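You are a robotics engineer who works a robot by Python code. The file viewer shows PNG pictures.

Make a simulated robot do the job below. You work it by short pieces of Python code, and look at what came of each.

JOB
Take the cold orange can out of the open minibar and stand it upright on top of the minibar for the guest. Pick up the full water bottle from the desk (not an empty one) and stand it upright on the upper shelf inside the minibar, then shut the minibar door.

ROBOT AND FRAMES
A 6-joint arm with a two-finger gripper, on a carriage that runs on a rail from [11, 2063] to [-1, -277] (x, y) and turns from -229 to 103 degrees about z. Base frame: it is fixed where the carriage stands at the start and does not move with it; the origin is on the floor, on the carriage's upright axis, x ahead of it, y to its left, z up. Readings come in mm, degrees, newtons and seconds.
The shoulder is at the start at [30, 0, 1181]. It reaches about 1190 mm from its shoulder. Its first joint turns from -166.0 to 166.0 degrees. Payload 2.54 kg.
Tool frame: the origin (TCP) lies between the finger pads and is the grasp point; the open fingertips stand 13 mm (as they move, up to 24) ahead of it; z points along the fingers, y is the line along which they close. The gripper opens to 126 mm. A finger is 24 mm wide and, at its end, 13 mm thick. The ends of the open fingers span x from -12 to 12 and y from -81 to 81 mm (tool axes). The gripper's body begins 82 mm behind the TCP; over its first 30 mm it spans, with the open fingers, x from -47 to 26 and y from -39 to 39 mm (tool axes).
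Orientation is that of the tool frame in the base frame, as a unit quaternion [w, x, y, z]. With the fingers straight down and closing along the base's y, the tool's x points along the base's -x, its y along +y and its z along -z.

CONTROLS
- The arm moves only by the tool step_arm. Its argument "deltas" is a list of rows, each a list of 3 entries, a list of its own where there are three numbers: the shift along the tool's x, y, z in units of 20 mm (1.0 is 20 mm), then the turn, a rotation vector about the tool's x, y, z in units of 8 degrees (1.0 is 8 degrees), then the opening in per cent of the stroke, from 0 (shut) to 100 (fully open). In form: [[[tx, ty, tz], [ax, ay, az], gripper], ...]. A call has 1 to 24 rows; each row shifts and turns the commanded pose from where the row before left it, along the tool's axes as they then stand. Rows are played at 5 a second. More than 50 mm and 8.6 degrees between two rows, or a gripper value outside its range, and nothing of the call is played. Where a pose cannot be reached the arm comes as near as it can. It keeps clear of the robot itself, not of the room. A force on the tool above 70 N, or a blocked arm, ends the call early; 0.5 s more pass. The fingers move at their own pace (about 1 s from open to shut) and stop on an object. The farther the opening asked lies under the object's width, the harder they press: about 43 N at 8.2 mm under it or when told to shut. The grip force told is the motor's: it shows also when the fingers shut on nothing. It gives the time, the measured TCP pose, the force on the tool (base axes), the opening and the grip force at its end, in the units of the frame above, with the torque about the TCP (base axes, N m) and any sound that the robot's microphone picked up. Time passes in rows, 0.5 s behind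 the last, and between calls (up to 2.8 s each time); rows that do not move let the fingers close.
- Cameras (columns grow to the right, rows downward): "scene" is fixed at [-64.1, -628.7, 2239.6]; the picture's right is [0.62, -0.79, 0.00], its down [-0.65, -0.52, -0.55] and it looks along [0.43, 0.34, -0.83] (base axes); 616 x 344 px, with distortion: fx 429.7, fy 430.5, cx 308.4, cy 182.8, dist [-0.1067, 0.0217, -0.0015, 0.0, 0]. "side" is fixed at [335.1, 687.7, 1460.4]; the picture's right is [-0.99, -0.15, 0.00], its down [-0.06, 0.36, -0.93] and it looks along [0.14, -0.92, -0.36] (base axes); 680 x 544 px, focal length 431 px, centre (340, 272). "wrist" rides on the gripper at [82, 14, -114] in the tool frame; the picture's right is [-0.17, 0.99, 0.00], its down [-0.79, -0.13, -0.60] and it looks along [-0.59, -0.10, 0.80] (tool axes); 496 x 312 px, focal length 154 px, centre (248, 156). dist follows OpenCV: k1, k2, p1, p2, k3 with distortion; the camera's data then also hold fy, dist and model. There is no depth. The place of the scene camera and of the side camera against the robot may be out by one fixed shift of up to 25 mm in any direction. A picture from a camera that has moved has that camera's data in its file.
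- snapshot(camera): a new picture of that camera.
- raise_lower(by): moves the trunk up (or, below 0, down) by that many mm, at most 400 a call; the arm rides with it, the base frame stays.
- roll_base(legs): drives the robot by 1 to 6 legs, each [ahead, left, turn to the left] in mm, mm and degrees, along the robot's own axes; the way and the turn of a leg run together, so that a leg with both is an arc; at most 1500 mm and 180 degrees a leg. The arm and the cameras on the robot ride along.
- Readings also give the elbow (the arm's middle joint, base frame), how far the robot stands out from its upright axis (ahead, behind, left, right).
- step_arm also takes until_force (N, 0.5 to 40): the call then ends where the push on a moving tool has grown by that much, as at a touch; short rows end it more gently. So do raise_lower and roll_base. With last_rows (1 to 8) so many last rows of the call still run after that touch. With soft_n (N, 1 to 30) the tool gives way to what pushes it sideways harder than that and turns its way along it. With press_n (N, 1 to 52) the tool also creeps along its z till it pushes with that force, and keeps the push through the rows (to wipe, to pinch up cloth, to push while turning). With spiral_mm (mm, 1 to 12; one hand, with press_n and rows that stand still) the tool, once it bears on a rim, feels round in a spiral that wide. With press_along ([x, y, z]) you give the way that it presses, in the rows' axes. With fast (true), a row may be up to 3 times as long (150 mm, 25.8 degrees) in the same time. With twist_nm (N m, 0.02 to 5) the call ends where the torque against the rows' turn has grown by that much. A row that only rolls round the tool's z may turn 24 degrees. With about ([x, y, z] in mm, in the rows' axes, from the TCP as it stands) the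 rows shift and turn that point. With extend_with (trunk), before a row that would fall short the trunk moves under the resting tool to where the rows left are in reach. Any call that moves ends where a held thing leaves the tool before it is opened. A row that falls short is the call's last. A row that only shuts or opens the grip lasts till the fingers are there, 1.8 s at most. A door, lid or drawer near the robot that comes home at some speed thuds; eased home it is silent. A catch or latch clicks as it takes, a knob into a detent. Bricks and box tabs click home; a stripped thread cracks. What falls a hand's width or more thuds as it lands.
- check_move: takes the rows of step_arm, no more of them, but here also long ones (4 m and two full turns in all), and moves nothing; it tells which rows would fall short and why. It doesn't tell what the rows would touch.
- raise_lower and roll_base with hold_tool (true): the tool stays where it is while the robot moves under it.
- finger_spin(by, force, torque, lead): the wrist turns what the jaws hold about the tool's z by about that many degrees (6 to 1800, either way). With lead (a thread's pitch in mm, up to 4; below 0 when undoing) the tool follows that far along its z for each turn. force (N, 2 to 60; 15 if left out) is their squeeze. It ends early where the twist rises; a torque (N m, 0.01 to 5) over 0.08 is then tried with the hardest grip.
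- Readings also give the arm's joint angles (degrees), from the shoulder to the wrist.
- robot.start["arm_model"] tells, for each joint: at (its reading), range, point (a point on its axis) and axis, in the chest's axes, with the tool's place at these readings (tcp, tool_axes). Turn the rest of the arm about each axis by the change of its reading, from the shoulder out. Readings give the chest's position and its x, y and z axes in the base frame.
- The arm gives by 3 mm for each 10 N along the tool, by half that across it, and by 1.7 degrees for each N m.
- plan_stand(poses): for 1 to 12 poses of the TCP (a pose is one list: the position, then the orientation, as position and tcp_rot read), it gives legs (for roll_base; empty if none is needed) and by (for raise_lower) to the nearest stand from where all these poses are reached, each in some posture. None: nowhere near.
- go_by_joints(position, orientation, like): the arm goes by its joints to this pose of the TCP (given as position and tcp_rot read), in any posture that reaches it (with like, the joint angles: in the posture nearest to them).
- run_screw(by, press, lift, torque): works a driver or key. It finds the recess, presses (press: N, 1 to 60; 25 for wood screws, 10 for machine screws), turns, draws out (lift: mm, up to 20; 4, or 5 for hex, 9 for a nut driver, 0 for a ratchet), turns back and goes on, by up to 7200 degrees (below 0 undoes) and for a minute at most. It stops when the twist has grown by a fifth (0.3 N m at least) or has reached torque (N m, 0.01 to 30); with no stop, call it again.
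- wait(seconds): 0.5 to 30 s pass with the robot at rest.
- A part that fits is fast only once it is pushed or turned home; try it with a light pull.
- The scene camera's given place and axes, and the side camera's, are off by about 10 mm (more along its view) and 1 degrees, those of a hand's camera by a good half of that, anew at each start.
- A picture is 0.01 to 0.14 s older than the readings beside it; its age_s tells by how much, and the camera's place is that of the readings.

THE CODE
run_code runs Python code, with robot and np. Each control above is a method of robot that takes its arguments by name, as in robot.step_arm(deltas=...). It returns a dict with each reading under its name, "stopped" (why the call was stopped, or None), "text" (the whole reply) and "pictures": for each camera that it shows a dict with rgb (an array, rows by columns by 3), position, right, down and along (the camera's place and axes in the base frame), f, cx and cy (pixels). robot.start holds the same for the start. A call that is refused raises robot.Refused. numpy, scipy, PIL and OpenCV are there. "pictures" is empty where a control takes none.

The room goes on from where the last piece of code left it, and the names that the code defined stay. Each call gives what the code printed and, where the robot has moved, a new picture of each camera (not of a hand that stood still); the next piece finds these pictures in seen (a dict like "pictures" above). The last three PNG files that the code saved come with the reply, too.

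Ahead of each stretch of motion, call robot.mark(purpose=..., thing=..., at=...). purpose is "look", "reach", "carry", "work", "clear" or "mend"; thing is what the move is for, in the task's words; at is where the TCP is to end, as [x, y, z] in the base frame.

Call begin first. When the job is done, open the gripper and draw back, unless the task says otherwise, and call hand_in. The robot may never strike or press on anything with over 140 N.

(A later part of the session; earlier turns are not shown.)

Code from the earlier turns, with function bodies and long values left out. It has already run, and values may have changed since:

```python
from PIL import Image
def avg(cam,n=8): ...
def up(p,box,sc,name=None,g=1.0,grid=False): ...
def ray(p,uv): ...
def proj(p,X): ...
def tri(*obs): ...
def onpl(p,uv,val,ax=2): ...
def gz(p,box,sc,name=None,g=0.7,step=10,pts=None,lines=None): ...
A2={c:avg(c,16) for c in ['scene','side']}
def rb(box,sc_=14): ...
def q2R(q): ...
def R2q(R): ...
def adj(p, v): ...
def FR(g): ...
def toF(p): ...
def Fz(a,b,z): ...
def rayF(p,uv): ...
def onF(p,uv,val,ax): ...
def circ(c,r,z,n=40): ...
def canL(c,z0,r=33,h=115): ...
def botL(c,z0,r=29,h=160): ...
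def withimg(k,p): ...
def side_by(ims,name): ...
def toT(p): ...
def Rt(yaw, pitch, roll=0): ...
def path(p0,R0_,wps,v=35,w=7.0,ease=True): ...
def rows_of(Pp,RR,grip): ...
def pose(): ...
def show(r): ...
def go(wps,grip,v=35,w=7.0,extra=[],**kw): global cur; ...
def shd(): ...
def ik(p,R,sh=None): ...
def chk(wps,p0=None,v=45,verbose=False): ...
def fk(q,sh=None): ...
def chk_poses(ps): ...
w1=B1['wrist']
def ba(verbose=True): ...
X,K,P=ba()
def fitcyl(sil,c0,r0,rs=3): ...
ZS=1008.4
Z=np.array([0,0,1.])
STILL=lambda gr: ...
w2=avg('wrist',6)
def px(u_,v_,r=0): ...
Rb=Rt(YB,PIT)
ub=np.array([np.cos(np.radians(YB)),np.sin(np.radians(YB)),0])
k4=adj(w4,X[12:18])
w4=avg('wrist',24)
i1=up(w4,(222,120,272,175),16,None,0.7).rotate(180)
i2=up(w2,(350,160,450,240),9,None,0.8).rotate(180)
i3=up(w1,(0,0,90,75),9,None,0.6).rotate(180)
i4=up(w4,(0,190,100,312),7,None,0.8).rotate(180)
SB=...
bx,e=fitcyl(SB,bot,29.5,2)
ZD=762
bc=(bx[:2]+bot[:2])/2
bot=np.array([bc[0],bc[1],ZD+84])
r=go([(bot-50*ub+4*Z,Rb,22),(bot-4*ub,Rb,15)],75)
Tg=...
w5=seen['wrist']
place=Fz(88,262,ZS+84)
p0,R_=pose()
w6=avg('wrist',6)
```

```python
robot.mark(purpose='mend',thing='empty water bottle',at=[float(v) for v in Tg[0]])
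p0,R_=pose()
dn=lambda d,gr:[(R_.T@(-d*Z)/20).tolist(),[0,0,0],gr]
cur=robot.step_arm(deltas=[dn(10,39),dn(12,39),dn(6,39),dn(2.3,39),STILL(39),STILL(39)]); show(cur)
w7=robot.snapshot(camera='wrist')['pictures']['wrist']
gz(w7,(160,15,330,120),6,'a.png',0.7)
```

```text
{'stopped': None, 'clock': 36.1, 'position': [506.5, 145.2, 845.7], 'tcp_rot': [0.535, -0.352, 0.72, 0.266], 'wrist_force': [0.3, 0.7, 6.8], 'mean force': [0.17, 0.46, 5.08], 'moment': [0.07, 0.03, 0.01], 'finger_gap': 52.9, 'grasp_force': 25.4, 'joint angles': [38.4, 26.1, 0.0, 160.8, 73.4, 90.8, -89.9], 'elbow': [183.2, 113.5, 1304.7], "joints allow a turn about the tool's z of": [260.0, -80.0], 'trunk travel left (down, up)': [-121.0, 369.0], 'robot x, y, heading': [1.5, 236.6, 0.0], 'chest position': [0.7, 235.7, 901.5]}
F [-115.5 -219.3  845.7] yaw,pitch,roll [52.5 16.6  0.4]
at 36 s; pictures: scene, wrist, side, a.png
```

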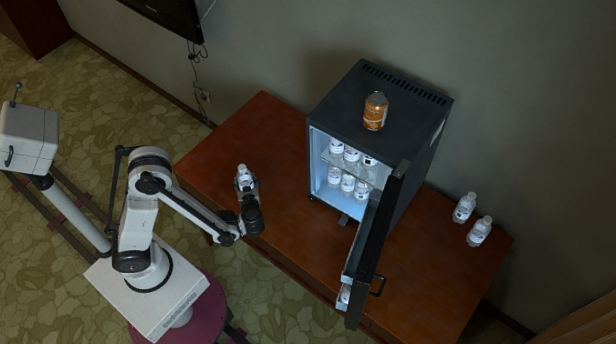

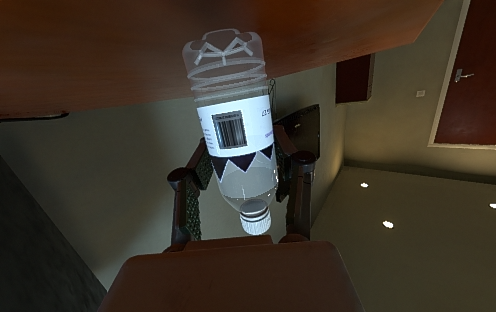

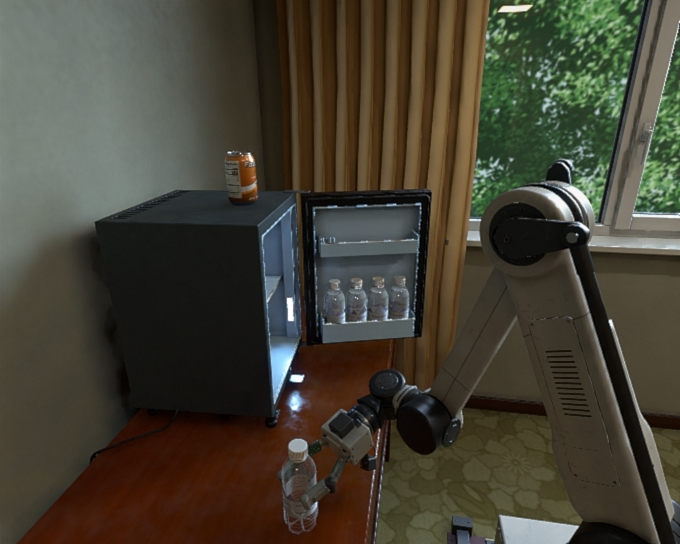

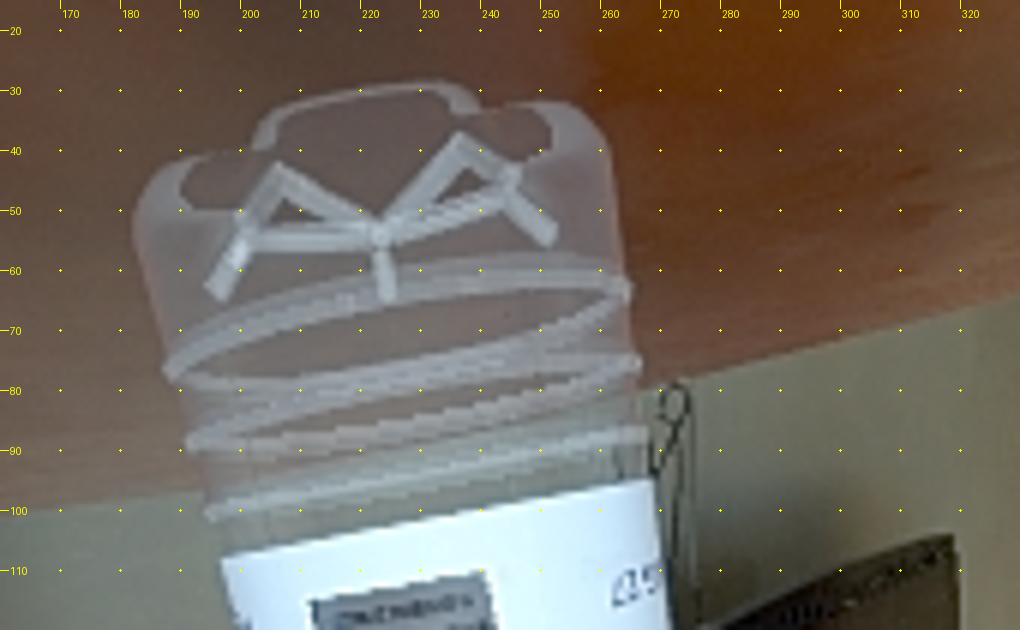

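```python
R1=onpl(K['sc'],(472.0,195.4),928); R2=onpl(K['sc'],(487.7,219.3),928); print(R1,R2)
for nm,uv,z in [('tip in',(355,280.3),1236),('tip out',(370,284.7),1236),('hinge in',(390.3,176.5),1236),('hinge out',(404,179),1236),('handle top',(384,278),1170),('handle top',(384,278),1130),('handle bot',(377.5,295.5),1020),('handle bot',(377.5,295.5),980),('handle root',(374,275),1170),('handle root',(374,275),1130)]:
    print(nm,onpl(K['sc'],uv,z))
print('desk',[onpl(K['sc'],uv,761) for uv in [(171,168.5),(262,89.7),(514.5,239),(460,340)]])
print('curtain',[onpl(K['sd'],uv,z) for uv in [(425,399)] for z in (20,100,300)], [onpl(K['sc'],(530,335),z) for z in (50,300,600)],[onpl(K['sc'],(615,287),z) for z in (600,900,1200)])
S3=avg('side',6); C3=avg('scene',6); ks=adj(S3,X[6:12]); kc=adj(C3,X[:6])
q=np.array(cur['joint angles']); sh=shd(); az=-np.radians(q[0]); h=np.array([np.cos(az),np.sin(az),0]); n=np.array([-h[1],h[0],0])
a_,b_=np.radians(q[1]),np.radians(q[3]); d1=h*np.sin(a_)+Z*np.cos(a_); e1=h*np.cos(a_)-Z*np.sin(a_); d2=h*np.sin(b_)+Z*np.cos(b_); e2=h*np.cos(b_)-Z*np.sin(b_)
el=sh+447.2*d1; fe=el+413*d2; wr=fe+100*h
tt=np.linspace(0,2*np.pi,30)[:,None]
L=[np.array([sh,el,fe,wr,pose()[0]])]+[c+n*y+r*(h*np.cos(tt)+Z*np.sin(tt)) for c,y,r in [(el,60,50),(el,-60,50),(fe,60,45)]]+[np.array([sh+n*y+e1*45,el+n*y+e1*45]) for y in (60,-60)]+[np.array([el+e2*k,fe+e2*k]) for k in (25,-25)]
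gz(ks,(330,140,680,544),3.3,'a.png',0.55,step=20,lines=L)
gz(kc,(60,130,290,330),6,'b.png',0.7,step=20,lines=L)
gz(K['sc'],(446,186,500,252),15,'c.png',0.6,lines=botL(R1,761,h=167)+botL(R2,761,h=167))
```

```text
[ 921.2 -592.6  928. ] [ 865.4 -681.2  928. ]
tip in [ 294.1 -485.9 1236. ]
tip out [ 306.8 -521.1 1236. ]
hinge in [ 604.9 -391.4 1236. ]
hinge out [ 620.9 -426.5 1236. ]
handle top [ 368.4 -531.9 1170. ]
handle top [ 384.7 -527.7 1130. ]
handle bot [ 372.9 -530.3 1020. ]
handle bot [ 387.4 -526.6  980. ]
handle root [ 359.6 -506.6 1170. ]
handle root [ 375.6 -501.5 1130. ]
desk [array([395.7, 491.5, 761. ]), array([984. , 490.7, 761. ]), array([ 968.6, -808.5,  761. ]), array([ 502.8, -815.2,  761. ])]
curtain [array([  226.1, -1217. ,    20. ]), array([  232.8, -1110.4,   100. ]), array([ 249.4, -843.6,  300. ])] [array([ 1010.5, -1180.4,    50. ]), array([  887.4, -1118.6,   300. ]), array([  739.6, -1044.5,   600. ])] [array([ 1131.6, -1262.2,   600. ]), array([  911.5, -1147.9,   900. ]), array([  691.5, -1033.7,  1200. ])]
at 36 s; pictures: a.png, b.png, c.png
```

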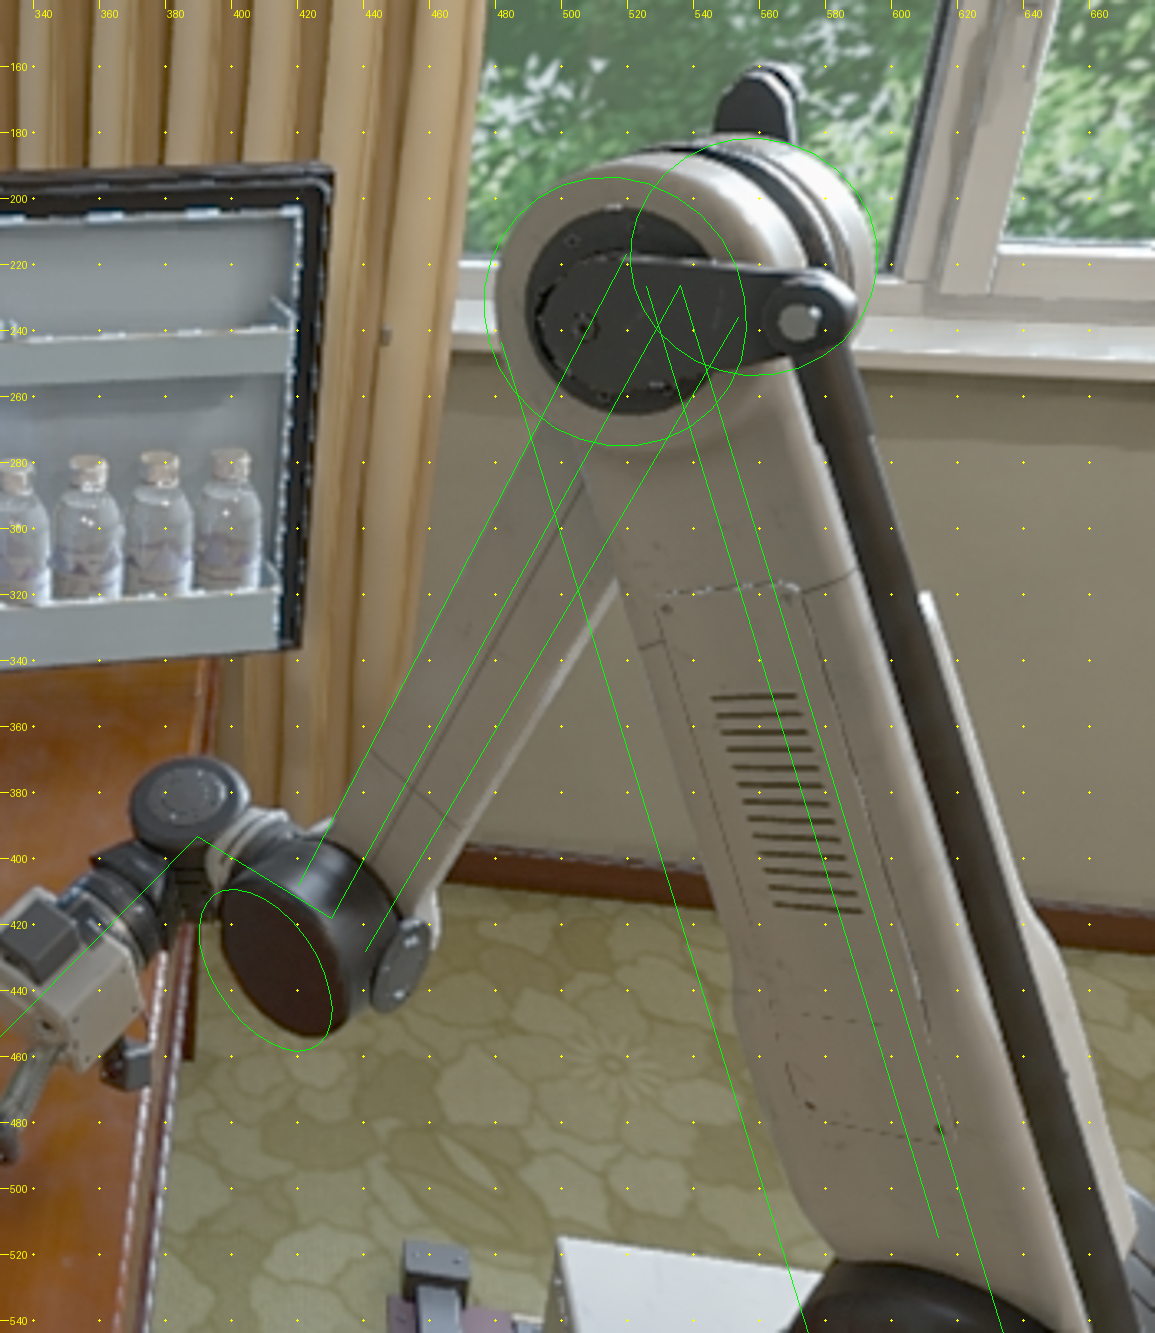

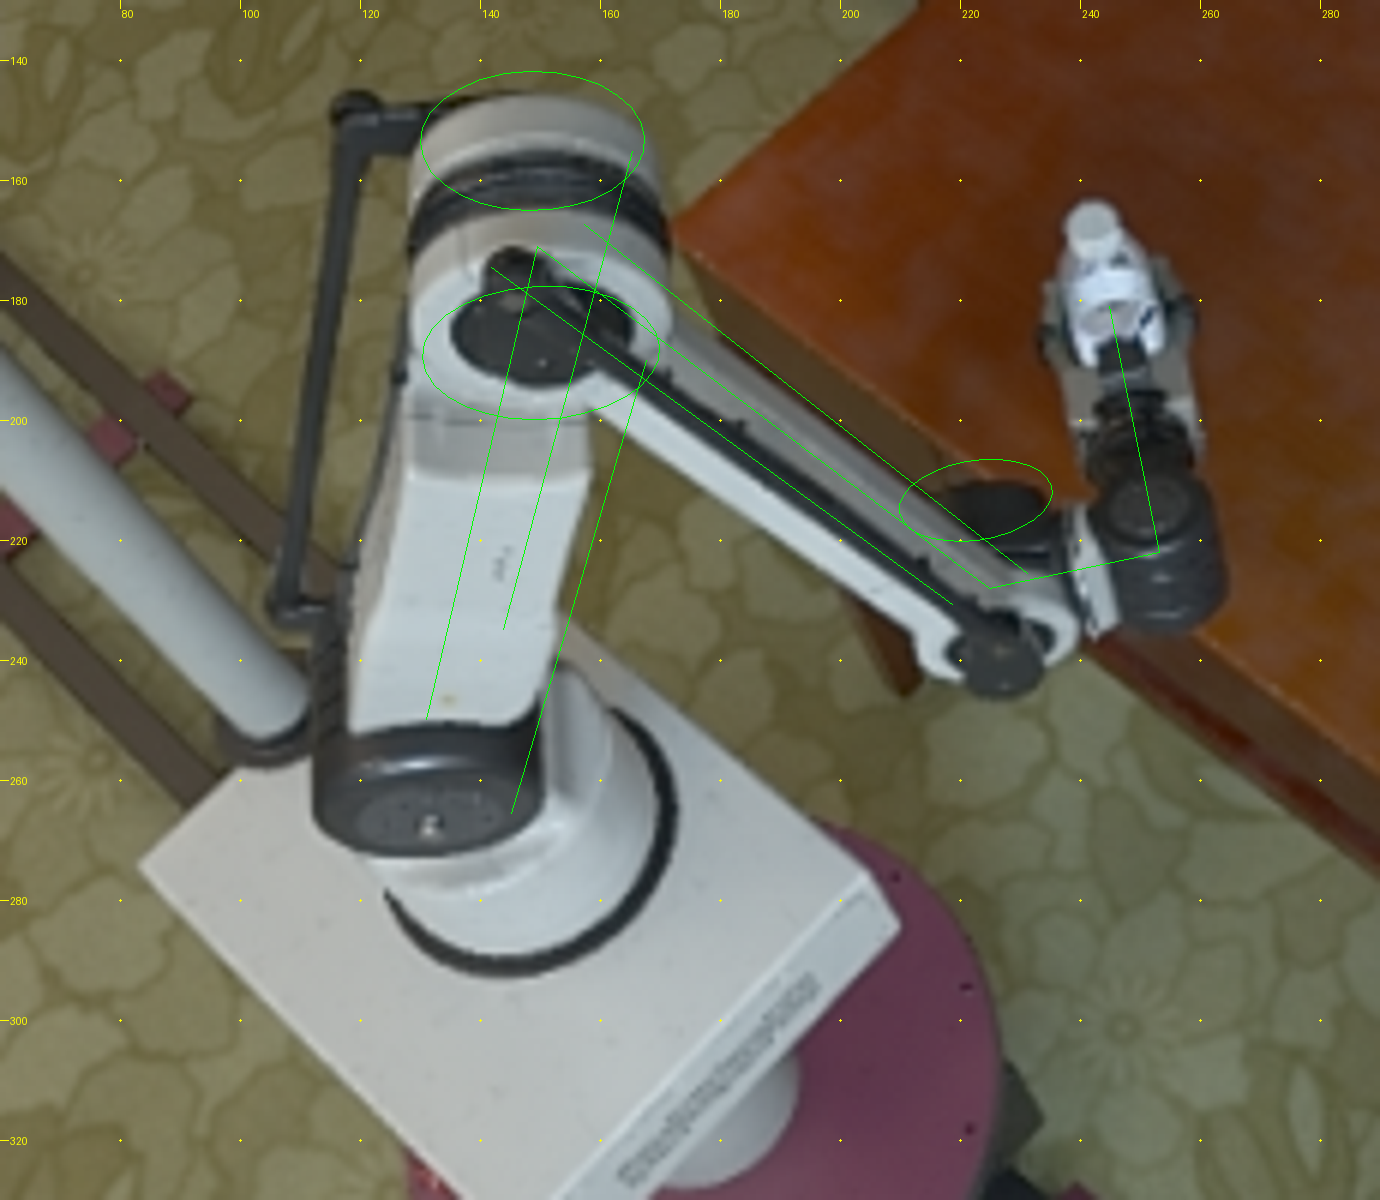

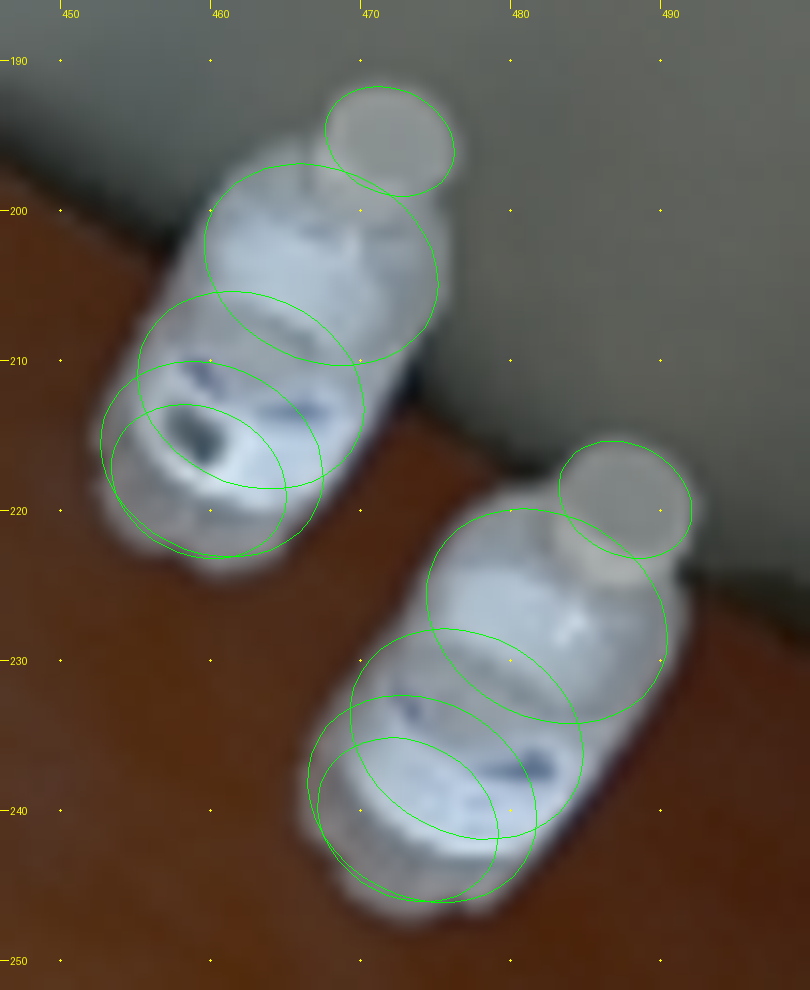

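```python
def boxpts(o,ax,rng,st=12):
    gs=[np.linspace(a,b,max(2,int((b-a)/st)+1)) for a,b in rng]
    G=np.array(np.meshgrid(*gs)).reshape(3,-1).T
    m=np.zeros(len(G),bool)
    for i,(a,b) in enumerate(rng): m|=(G[:,i]==a)|(G[:,i]==b)
    return o+G[m]@np.array(ax)
def cylpts(o,axis,e1,r,a,b):
    e2=np.cross(axis,e1); t=np.linspace(0,2*np.pi,24,endpoint=False)[:,None]
    return np.vstack([o+axis*y+r*(e1*np.cos(t)+e2*np.sin(t)) for y in np.linspace(a,b,6)])
def armpts(p,R,sh):
    q=ik(p,R,sh); az=-np.radians(q[0]); h=np.array([np.cos(az),np.sin(az),0]); n=np.array([-h[1],h[0],0])
    a_,b_=np.radians(q[1]),np.radians(q[2]); d1=h*np.sin(a_)+Z*np.cos(a_); e1=h*np.cos(a_)-Z*np.sin(a_); d2=h*np.sin(b_)+Z*np.cos(b_); e2=h*np.cos(b_)-Z*np.sin(b_)
    el=sh+447.2*d1; fe=el+413*d2; wr=fe+100*h
    j5=np.cross(h,R[:,2]); j5/=np.linalg.norm(j5)
    return q,{'upper':np.vstack([boxpts(sh,[d1,e1,n],[(0,260),(-45,45),(-58,58)]),boxpts(sh,[d1,e1,n],[(260,447),(-36,36),(-15,58)]),boxpts(sh-70*h,[d1,e1,n],[(0,447),(-14,14),(55,78)])]),
      'elbow':cylpts(el,n,h,57,-52,58),'fore':boxpts(el,[d2,e2,n],[(0,413),(-30,30),(-65,-5)]),'fe':cylpts(fe,n,h,43,-62,55),
      'wrist':np.vstack([cylpts(wr,j5,h,38,-55,55),cylpts(p,R[:,2],R[:,0],38,-236,-140)]),
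      'hand':np.vstack([boxpts(p,R.T,[(-47,26),(-39,39),(-140,-82)]),boxpts(p,R.T,[(26,108),(-2,30),(-155,-110)]),boxpts(p,R.T,[(-12,12),(-62,62),(-82,22)])])}
def prism(Pn,poly,z0,z1):
    poly=np.array(poly,float); d=np.full(len(Pn),1e9); sg=[]
    for i in range(len(poly)):
        a,b=poly[i],poly[(i+1)%len(poly)]; v=Pn[:,:2]-a; e=b-a; t=np.clip(v@e/(e@e),0,1)
        d=np.minimum(d,np.linalg.norm(v-t[:,None]*e,axis=1)); sg.append(np.sign(e[0]*v[:,1]-e[1]*v[:,0]))
    sg=np.array(sg); ins=np.abs(sg.sum(0))==len(poly); d=np.where(ins,-d,d)
    dz=np.maximum(Pn[:,2]-z1,z0-Pn[:,2])
    return np.where((d>0)&(dz>0),np.hypot(d,dz),np.maximum(d,dz))
sq=lambda c,r:[(c[0]+r*np.cos(t),c[1]+r*np.sin(t)) for t in np.linspace(0,2*np.pi,10,endpoint=False)]
OBST={'door':([(294,-486),(307,-521),(621,-427),(605,-391)],795,1241),'handle':([(352,-508),(362,-540),(377,-536),(367,-503)],1005,1185),
'rack':([(325,-428),(575,-350),(588,-397),(338,-472)],820,1122),'fridge':([(632,-68),(966,-52),(982,-399),(649,-415)],761,1244),'can':(sq((733,-251),34),1241,1358),
'wall':([(985,-1500),(1200,-1500),(1200,900),(990,900)],0,2600),'desk':([(385,-815),(985,-815),(985,492),(392,492)],700,761)}
def clear(p,R,sh,skip=()):
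    q,parts=armpts(np.array(p,float),R,sh); best=(1e9,)
    for pn,Pn in parts.items():
        for on,o in OBST.items():
            if (pn,on) in skip: continue
            d=prism(Pn,*o).min()
            if d<best[0]: best=(round(float(d),1),pn,on)
    return q,best
for hd in (0,-40,-80):
  sh=np.array([-1+30*np.cos(np.radians(hd)),-275+30*np.sin(np.radians(hd)),1269]); print('heading',hd)
  for nm,B in (('R2',R2),('R1',R1)):
    for hh,pit in ((95,22),(100,25)):
        for yw in ((-20,-10,0,10) if nm=='R2' else (0,15)):
            print('  ',nm,hh,pit,yw,*clear([B[0]-4,B[1],761+hh],Rt(yw,pit),sh))
    for pit in (50,65,75):
        for yw in (-20,10,): print('  ',nm,'cap',pit,yw,*clear([B[0],B[1],920],Rt(yw,pit),sh))
```

```text
heading 0
   R2 95 22 -20 [ 27.9  83.1 156.4  18.7  23.3 -20.2 690.3] (3.1, 'fore', 'door')
   R2 95 22 -10 [ 30.8  83.6 155.   41.3  29.9 -45.4 698.7] (17.6, 'fore', 'door')
   R2 95 22 0 [ 33.5  84.7 152.5  53.8  39.4 -60.5 714.1] (12.6, 'elbow', 'door')
   R2 95 22 10 [ 35.7  86.3 148.8  60.6  49.7 -69.9 735.9] (1.5, 'elbow', 'door')
   R2 100 25 -20 [ 27.8  81.4 155.4  16.2  26.1 -18.  687.2] (6.5, 'fore', 'door')
   R2 100 25 -10 [ 30.7  81.9 154.1  37.1  32.  -41.8 695.4] (21.2, 'fore', 'door')
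   R2 100 25 0 [ 33.3  82.9 151.6  49.6  40.7 -57.2 710.6] (26.0, 'elbow', 'door')
   R2 100 25 10 [ 35.5  84.6 148.   56.8  50.5 -67.4 731.9] (13.1, 'elbow', 'door')
   R2 cap 50 -20 [ 27.1  70.  141.1   5.9  50.4  -9.2 699.8] (46.2, 'fore', 'door')
   R2 cap 50 10 [ 32.2  73.  136.5  29.4  61.6 -49.8 731.6] (75.3, 'fore', 'door')
   R2 cap 65 -20 [ 26.6  71.6 132.1   3.1  65.2  -7.3 743.2] (61.6, 'fore', 'door')
   R2 cap 65 10 [ 29.8  73.9 128.9  16.6  71.1 -42.6 763.2] (75.7, 'fore', 'door')
   R2 cap 75 -20 [ 26.3  74.9 125.2   1.7  75.1  -6.5 778.7] (62.6, 'fore', 'door')
   R2 cap 75 10 [ 28.2  76.6 123.    9.4  78.3 -39.2 790.5] (67.5, 'fore', 'door')
   R1 95 22 0 [ 25.4  85.  151.7  46.7  33.1 -51.7 718.6] (-7.9, 'fore', 'door')
   R1 95 22 15 [ 28.9  87.4 146.7  59.8  48.1 -68.8 747.7] (-8.5, 'elbow', 'door')
   R1 100 25 0 [ 25.2  83.3 150.8  42.4  34.9 -48.1 715.4] (-5.0, 'fore', 'door')
   R1 100 25 15 [ 28.7  85.7 146.   56.   49.  -66.1 744. ] (4.9, 'elbow', 'door')
   R1 cap 50 -20 [ 19.5  71.4 138.9  -0.4  50.    0.6 715.6] (4.7, 'fore', 'door')
   R1 cap 50 10 [ 24.8  73.6 135.5  25.6  58.2 -42.3 738.1] (31.8, 'hand', 'wall')
   R1 cap 65 -20 [ 19.5  73.5 129.5  -0.2  65.    0.5 759.5] (21.1, 'fore', 'door')
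   R1 cap 65 10 [ 22.9  75.2 127.1  14.2  69.2 -35.5 773.7] (34.9, 'hand', 'wall')
   R1 cap 75 -20 [ 19.6  77.3 122.1  -0.1  75.    0.4 795.3] (23.4, 'fore', 'door')
   R1 cap 75 10 [ 21.5  78.6 120.4   8.   77.3 -32.4 803.7] (31.1, 'fore', 'door')
heading -40
   R2 95 22 -20 [ 26.2  83.  156.8  15.   22.8 -16.2 688.1] (8.6, 'fore', 'door')
   R2 95 22 -10 [ 29.2  83.4 155.6  39.2  28.9 -42.9 695.5] (22.3, 'elbow', 'door')
   R2 95 22 0 [ 31.9  84.4 153.2  52.6  38.1 -59.  710.1] (14.8, 'elbow', 'door')
   R2 95 22 10 [ 34.2  86.  149.6  59.9  48.4 -69.  731.1] (4.5, 'elbow', 'door')
   R2 100 25 -20 [ 26.2  81.2 155.7  13.   25.7 -14.4 684.9] (12.2, 'fore', 'door')
   R2 100 25 -10 [ 29.1  81.7 154.6  35.   31.1 -39.3 692.2] (28.2, 'fore', 'door')
   R2 100 25 0 [ 31.7  82.7 152.3  48.4  39.6 -55.7 706.6] (28.2, 'elbow', 'door')
   R2 100 25 10 [ 34.   84.2 148.8  56.1  49.3 -66.4 727.2] (18.0, 'elbow', 'door')
   R2 cap 50 -20 [ 25.5  69.8 141.4   4.6  50.2  -7.2 697.6] (51.9, 'fore', 'door')
   R2 cap 50 10 [ 30.8  72.6 137.1  28.7  60.9 -48.4 727.6] (82.1, 'fore', 'door')
   R2 cap 65 -20 [ 25.2  71.3 132.4   2.4  65.1  -5.7 741.2] (67.1, 'fore', 'door')
   R2 cap 65 10 [ 28.5  73.5 129.4  16.2  70.7 -41.2 760. ] (82.3, 'fore', 'door')
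   R2 cap 75 -20 [ 25.   74.6 125.5   1.3  75.1  -5.1 776.7] (68.5, 'fore', 'door')
   R2 cap 75 10 [ 26.9  76.2 123.5   9.1  78.1 -37.9 787.8] (74.2, 'fore', 'door')
   R1 95 22 0 [ 23.8  84.9 152.   45.   32.  -49.7 717.1] (-1.0, 'fore', 'door')
   R1 95 22 15 [ 27.4  87.1 147.2  59.1  46.8 -67.7 745.1] (-6.7, 'elbow', 'door')
   R1 100 25 0 [ 23.6  83.2 151.1  40.7  33.9 -46.  714. ] (1.8, 'fore', 'door')
   R1 100 25 15 [ 27.2  85.4 146.4  55.2  47.8 -65.  741.4] (6.7, 'elbow', 'door')
   R1 cap 50 -20 [ 18.   71.4 138.8  -1.6  50.    2.6 716. ] (7.9, 'fore', 'door')
   R1 cap 50 10 [ 23.4  73.5 135.7  24.8  57.5 -40.7 736.7] (31.8, 'hand', 'wall')
   R1 cap 65 -20 [ 18.2  73.5 129.4  -0.9  65.    2.  759.9] (25.3, 'fore', 'door')
   R1 cap 65 10 [ 21.5  75.1 127.2  13.7  68.9 -34.1 773. ] (34.9, 'hand', 'wall')
   R1 cap 75 -20 [ 18.2  77.4 122.   -0.5  75.    1.8 795.7] (27.9, 'fore', 'door')
   R1 cap 75 10 [ 20.2  78.6 120.5   7.7  77.1 -31.1 803.4] (35.0, 'hand', 'wall')
heading -80
   R2 95 22 -20 [ 24.9  83.6 155.1  11.8  22.5 -12.8 698.4] (6.4, 'fore', 'door')
   R2 95 22 -10 [ 27.8  84.  154.   37.1  28.  -40.6 705. ] (17.5, 'elbow', 'door')
   R2 95 22 0 [ 30.5  85.  151.7  51.5  37.  -57.6 718.9] (9.9, 'elbow', 'door')
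   R2 95 22 10 [ 32.9  86.6 148.2  59.3  47.2 -68.  739.3] (-0.8, 'elbow', 'door')
   R2 100 25 -20 [ 24.8  81.9 154.1  10.2  25.4 -11.3 695.3] (9.7, 'fore', 'door')
   R2 100 25 -10 [ 27.7  82.3 153.   33.1  30.3 -37.1 701.9] (25.4, 'fore', 'door')
   R2 100 25 0 [ 30.3  83.3 150.8  47.3  38.5 -54.2 715.5] (23.2, 'elbow', 'door')
   R2 100 25 10 [ 32.6  84.9 147.4  55.4  48.2 -65.3 735.6] (12.0, 'elbow', 'door')
   R2 cap 50 -20 [ 24.3  70.8 139.8   3.6  50.1  -5.6 709.1] (50.6, 'fore', 'door')
   R2 cap 50 10 [ 29.5  73.6 135.6  28.1  60.3 -47.1 737.6] (79.8, 'fore', 'door')
   R2 cap 65 -20 [ 24.1  72.7 130.6   1.9  65.1  -4.5 752.8] (64.5, 'fore', 'door')
   R2 cap 65 10 [ 27.3  74.9 127.6  15.8  70.4 -40.1 770.8] (78.4, 'fore', 'door')
   R2 cap 75 -20 [ 23.9  76.3 123.4   1.   75.   -4.  788.5] (63.3, 'fore', 'door')
   R2 cap 75 10 [ 25.8  77.9 121.4   8.9  77.9 -36.7 799.1] (64.8, 'elbow', 'door')
   R1 95 22 0 [ 22.5  85.7 150.1  43.5  31.1 -47.9 728.1] (-5.8, 'fore', 'door')
   R1 95 22 15 [ 26.2  88.1 145.3  58.5  45.7 -66.8 755.2] (-14.0, 'elbow', 'door')
   R1 100 25 0 [ 22.4  84.  149.2  39.2  33.1 -44.3 725.1] (-2.8, 'fore', 'door')
   R1 100 25 15 [ 25.9  86.4 144.6  54.6  46.8 -64.  751.7] (-0.7, 'elbow', 'door')
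   R1 cap 50 -20 [ 17.   72.7 136.8  -2.5  50.1   4.  729.5] (8.0, 'fore', 'door')
   R1 cap 50 10 [ 22.3  74.8 133.8  24.1  57.1 -39.5 748.8] (31.8, 'hand', 'wall')
   R1 cap 65 -20 [ 17.1  75.2 127.1  -1.3  65.    3.1 773.6] (22.2, 'fore', 'door')
   R1 cap 65 10 [ 20.5  76.9 125.   13.3  68.6 -33.  785.7] (34.9, 'hand', 'wall')
   R1 cap 75 -20 [ 17.3  79.6 119.3  -0.7  75.    2.8 809.3] (21.1, 'fore', 'door')
   R1 cap 75 10 [ 19.2  80.9 117.7   7.5  76.9 -30.1 816.5] (27.3, 'fore', 'door')
at 36 s; pictures: none, as the robot has not moved
```

```python
p0,R_=pose()
robot.mark(purpose='clear',thing='empty water bottle',at=[float(v) for v in p0+368*Z])
cur=robot.step_arm(deltas=[STILL(75)]); print(cur['finger_gap'])
cur=robot.raise_lower(by=368); show(cur)
W=[(np.array([560,148,1330]),Rt(14,33))]
Pp,RR=path(*pose(),W,v=35)
t=robot.check_move(deltas=rows_of(Pp,RR,75))['text']; print(t)
if 'every row' in t and not cur['stopped']:
    robot.mark(purpose='reach',thing='full water bottle',at=[float(R2[0]),float(R2[1]),837.0])
    go(W,75,v=35)
    cur=robot.roll_base(legs=[[0,-512,0],[0,0,-20]]); show(cur)
```

```text
92.8
{'stopped': None, 'clock': 42.4, 'position': [506.8, 145.1, 1211.6], 'tcp_rot': [0.535, -0.351, 0.722, 0.263], 'wrist_force': [-0.7, -0.2, 0.0], 'moment': [0.0, 0.0, 0.01], 'finger_gap': 92.8, 'grasp_force': 0.0, 'joint angles': [38.5, 26.2, 0.0, 160.9, 73.2, 90.7, -89.9], 'elbow': [182.2, 112.9, 1670.4], 'trunk travel left (down, up)': [-490.0, 0.0], 'robot x, y, heading': [1.5, 236.6, 0.0], 'chest position': [0.7, 234.5, 1268.9]}
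F [-115.2 -219.2 1211.6] yaw,pitch,roll [52.1 16.8  0.3]
every row is in reach
7 rows
{'stopped': None, 'clock': 44.3, 'position': [559.8, 148.3, 1330.7], 'tcp_rot': [0.471, -0.109, 0.873, 0.062], 'wrist_force': [-1.0, 0.2, -0.4], 'moment': [0.02, 0.04, -0.03], 'finger_gap': 92.8, 'grasp_force': 0.1, 'joint angles': [22.0, -8.0, 0.0, 127.5, 42.4, 47.9, -53.3], 'elbow': [-25.5, 256.3, 1718.1], "joints allow a turn about the tool's z of": [220.0, -120.0], 'trunk travel left (down, up)': [-490.0, 0.0], 'robot x, y, heading': [1.5, 236.6, 0.0], 'chest position': [0.6, 234.5, 1268.7]}
F [ -62.2 -219.9 1330.7] yaw,pitch,roll [14.6 33.3  0.4]
{'stopped': None, 'clock': 48.5, 'position': [494.3, -552.4, 1331.0], 'tcp_rot': [0.476, 0.045, 0.878, -0.022], 'wrist_force': [0.1, 0.0, -0.9], 'moment': [-0.02, 0.03, -0.02], 'finger_gap': 92.8, 'grasp_force': 0.0, 'joint angles': [22.0, -8.0, 0.0, 127.6, 42.6, 47.8, -53.5], 'elbow': [-16.9, -244.8, 1711.5], 'trunk travel left (down, up)': [-489.0, 1.0], 'robot x, y, heading': [-0.2, -277.4, -20.2], 'chest position': [-1.0, -278.1, 1269.7]}
F [-161.2  476.9 1331. ] yaw,pitch,roll [-5.6 33.1  0.3]
at 48 s; pictures: scene, wrist, side
```

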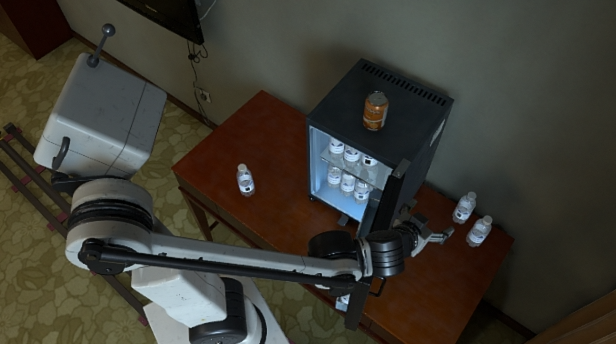

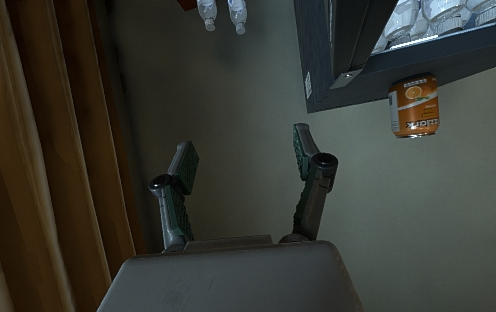

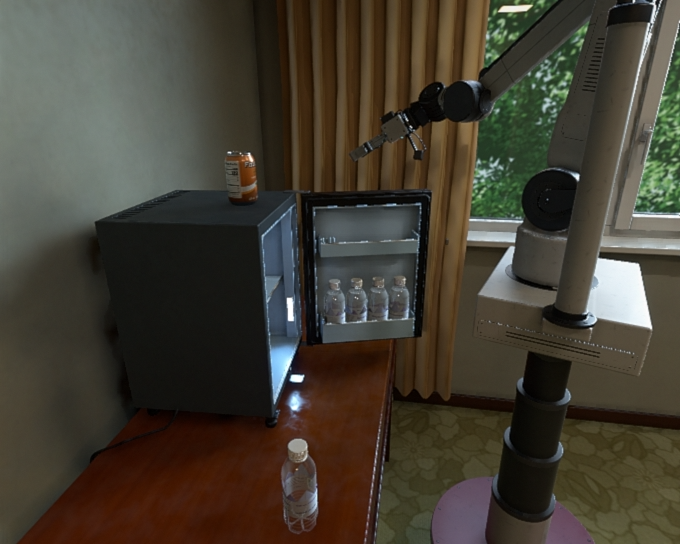

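```python
w8=avg('wrist',10); k8=adj(w8,X[12:18]); T8=pose()
gz(k8,(170,0,270,50),12,'a.png',0.7,lines=[circ(R1,15.5,928),circ(R2,15.5,928)])
PB=33; Rg=Rt(-4,PB); ug=np.array([np.cos(np.radians(-4)),np.sin(np.radians(-4)),0]); HB=78
G=np.array([R2[0],R2[1],761+HB])-3*ug
W=[(np.array([660,-650,1255]),Rg),(np.array([765,-680,1085]),Rg),(G-70*ug+110*Z,Rg),(G-40*ug+35*Z,Rg),(G,Rg)]
Pp,RR=path(*pose(),W,v=40)
for p,R in zip(Pp,RR): print(p,*clear(p,R,shd()))
print(robot.check_move(deltas=rows_of(Pp,RR,75))['text'])
```

```text
[ 494.3 -552.4 1331. ] [ 42.1  -7.9 127.8  42.4  47.7 -53.3 325.9] (59.7, 'hand', 'door')
[ 512.  -564.3 1328. ] [ 41.8  -4.6 128.8  42.3  47.6 -53.3 341.9] (58.7, 'hand', 'door')
[ 546.  -586.9 1318.9] [ 41.2   1.8 130.7  42.2  47.4 -53.1 372.7] (67.4, 'hand', 'door')
[ 578.1 -607.4 1306.3] [ 40.6   7.8 132.3  42.1  47.3 -53.  401.6] (84.8, 'hand', 'door')
[ 608.2 -625.3 1290.8] [ 40.   13.3 133.8  41.9  47.1 -52.8 428. ] (100.7, 'hand', 'door')
[ 635.8 -639.8 1273.2] [ 39.3  18.3 135.1  41.6  46.8 -52.4 451.7] (116.1, 'hand', 'door')
[ 660.9 -650.3 1254.2] [ 38.6  22.8 136.4  41.1  46.3 -51.7 472. ] (105.4, 'fe', 'door')
[ 684.7 -658.7 1230.7] [ 37.8  27.5 138.1  40.5  45.8 -50.8 490.4] (90.1, 'fe', 'door')
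[ 707.7 -666.4 1201. ] [ 37.   32.6 140.2  40.   45.3 -50.  508.7] (74.4, 'fe', 'door')
[ 728.9 -672.9 1167.1] [ 36.3  37.8 142.4  39.5  44.9 -49.3 526.6] (63.4, 'fe', 'door')
[ 747.2 -677.6 1131.2] [ 35.7  43.  144.7  39.   44.5 -48.6 543.7] (61.3, 'fe', 'door')
[ 761.6 -679.9 1095.3] [ 35.1  47.8 147.   38.5  44.1 -47.9 558.5] (66.4, 'fe', 'door')
[ 771.4 -679.6 1060. ] [ 34.6  52.2 149.3  38.1  43.8 -47.4 570.4] (69.4, 'fe', 'door')
[ 778.3 -678.3 1022.7] [ 34.2  56.7 151.8  37.7  43.5 -46.9 581.6] (70.4, 'fe', 'door')
[ 784.6 -676.8  984.7] [ 33.8  61.4 153.9  37.4  43.3 -46.4 594.8] (64.2, 'fore', 'door')
[ 793.  -676.1  947.7] [ 33.3  66.  155.4  37.   43.  -45.9 611.9] (58.3, 'fore', 'door')
[ 804.7 -676.8  910.7] [ 32.8  70.9 156.   36.6  42.7 -45.3 634.1] (53.1, 'fore', 'door')
[ 820.7 -678.1  876.8] [ 32.2  75.6 155.4  36.1  42.4 -44.6 660.1] (47.3, 'fore', 'door')
[ 846.  -679.9  850.2] [ 31.3  80.1 153.1  35.2  41.8 -43.4 691.5] (39.7, 'fore', 'door')
[ 862.4 -681.   839. ] [ 30.7  82.3 151.2  34.7  41.5 -42.7 709.6] (31.4, 'elbow', 'door')
every row is in reach
at 48 s; pictures: scene, wrist, side, a.png
```

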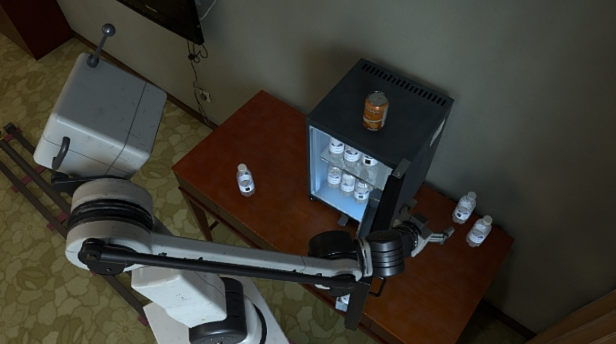

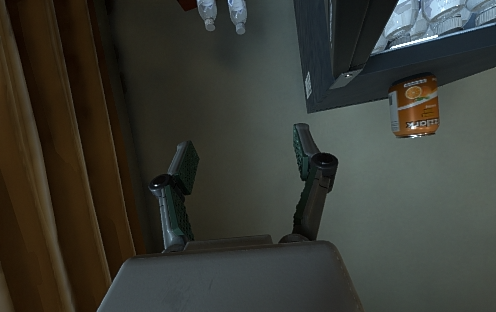

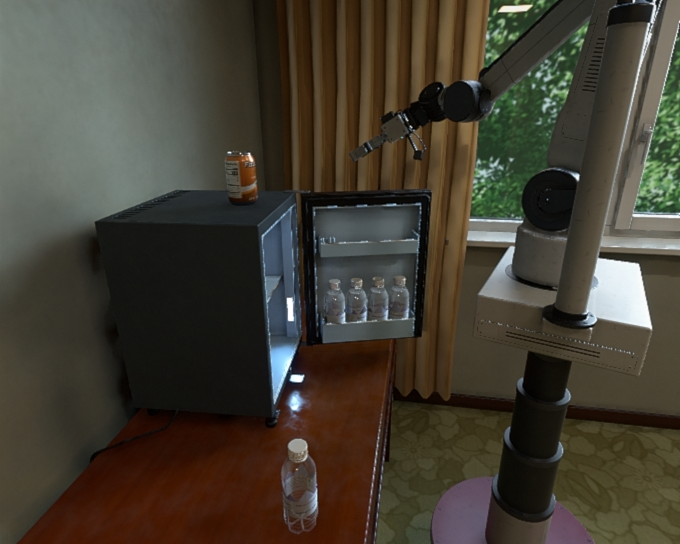

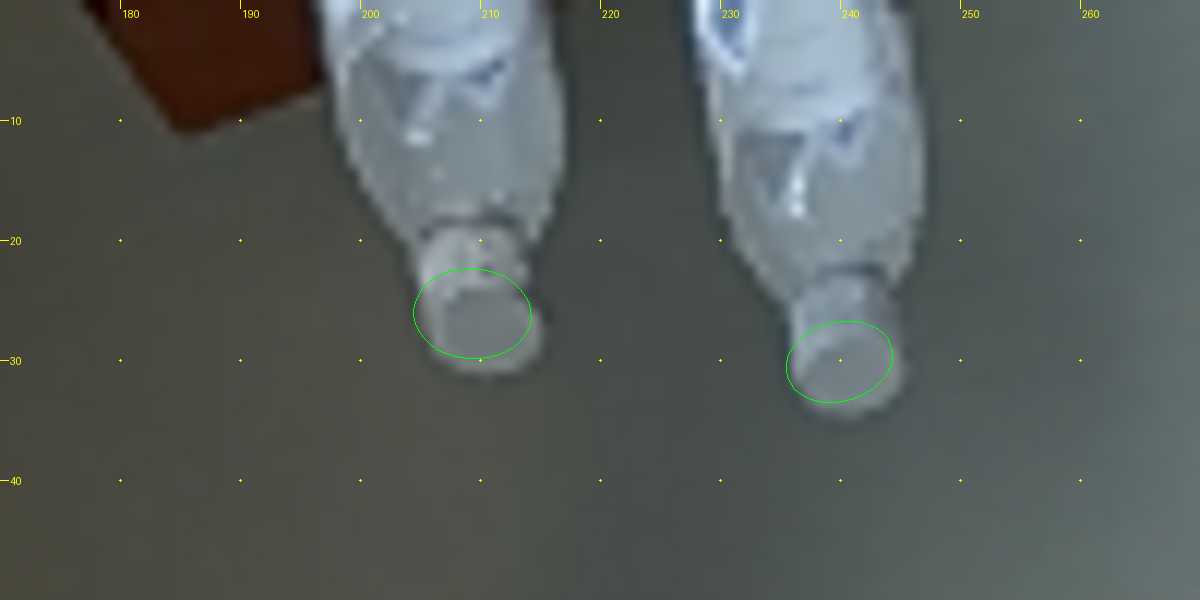

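```python
go(W[:2]+[(G-66*ug+85*Z,Rg,32)],75,v=42,extra=[STILL(75)])
w9=avg('wrist',10); k9=adj(w9,X[12:18]); T9=pose()
gz(k9,(160,10,360,180),7,'a.png',0.7,lines=[circ(R1,15.5,928),circ(R2,15.5,928),circ(R2,29.5,871),circ(R2,29.5,773)])
```

```text
17 rows
{'stopped': None, 'clock': 52.1, 'position': [796.4, -676.4, 924.4], 'tcp_rot': [0.477, 0.031, 0.878, -0.016], 'wrist_force': [0.3, -1.0, 0.1], 'moment': [0.01, 0.0, 0.03], 'finger_gap': 92.8, 'grasp_force': 0.0, 'joint angles': [12.9, 68.8, 0.0, 156.2, 36.9, 43.0, -45.7], 'elbow': [375.2, -514.6, 1432.0], "joints allow a turn about the tool's z of": [210.0, -120.0], 'trunk travel left (down, up)': [-489.0, 1.0], 'robot x, y, heading': [-0.2, -277.5, -20.2], 'chest position': [-1.1, -278.3, 1269.7]}
F [134.6 615.2 924.4] yaw,pitch,roll [-3.9 33.   0.1]
at 52 s; pictures: scene, wrist, side, a.png
```

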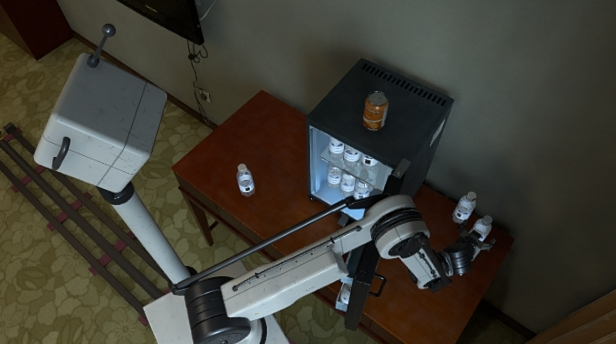

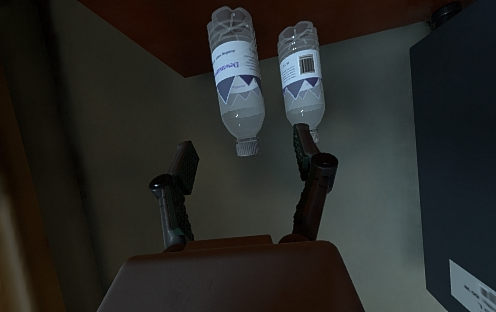

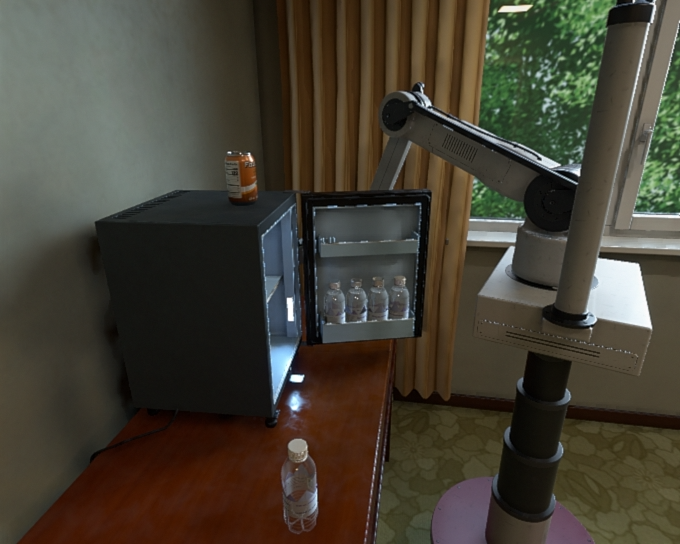

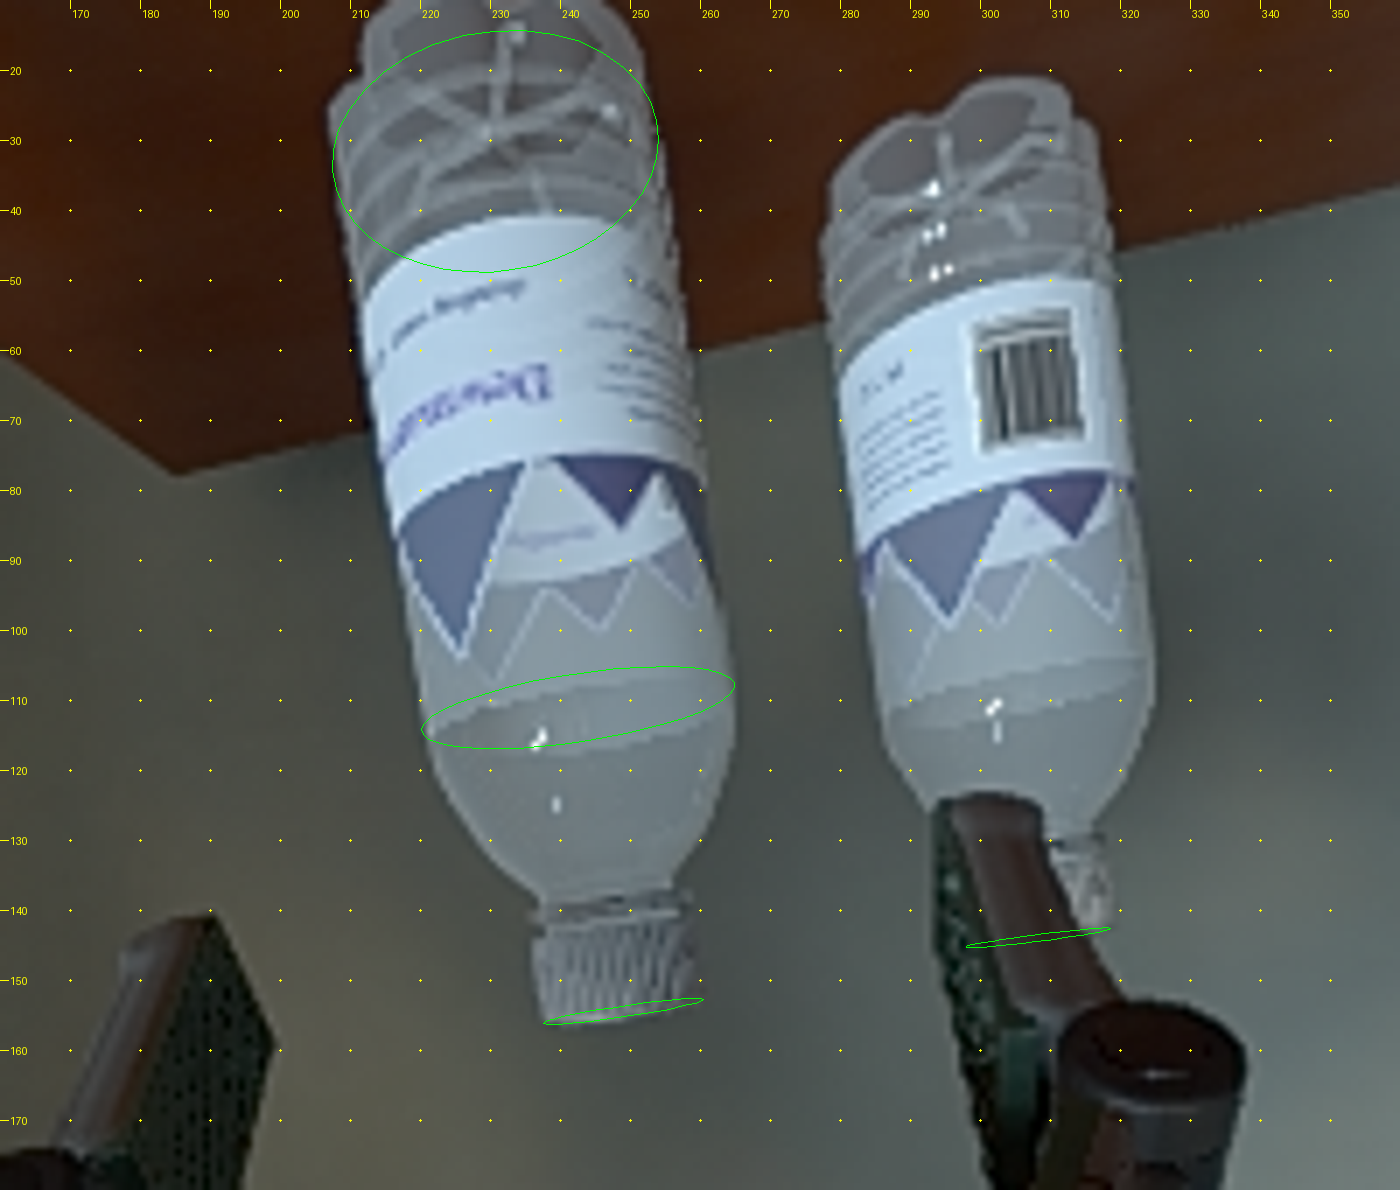

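```python
w9=avg('wrist',30); k9=adj(w9,X[12:18])
def st(p,box,sc_,lo,hi,rot=180):
    a=(p['fl'] if 'fl' in p else p['rgb'].astype(float))[box[1]:box[3],box[0]:box[2]]
    im=Image.fromarray(((a-lo)/(hi-lo)*255).clip(0,255).astype(np.uint8)); return im.resize((im.width*sc_,im.height*sc_),Image.BICUBIC).rotate(rot)
st(w9,(210,90,335,162),12,20,110).save('a.png')
st(w1,(250,100,385,170),11,40,230).save('b.png')
side_by([st(w9,(200,0,325,70),8,10,120),st(w2,(225,0,300,55),8,20,190)],'c.png')
for b in [(430,-770),(430,-700),(430,-640),(480,-780),(420,-560)]:
    print(b,proj(K['sc'],[[*b,761],[*b,928]]))
```

```text
(430, -770) [[437.7 349.7]
 [451.2 337.2]]
(430, -700) [[419.6 337.1]
 [430.9 323.4]]
(430, -640) [[404.5 326.5]
 [414.  311.8]]
(480, -780) [[447.6 339.3]
 [462.  325.8]]
(420, -560) [[383.1 314.9]
 [390.2 299.2]]
at 52 s; pictures: a.png, b.png, c.png
```

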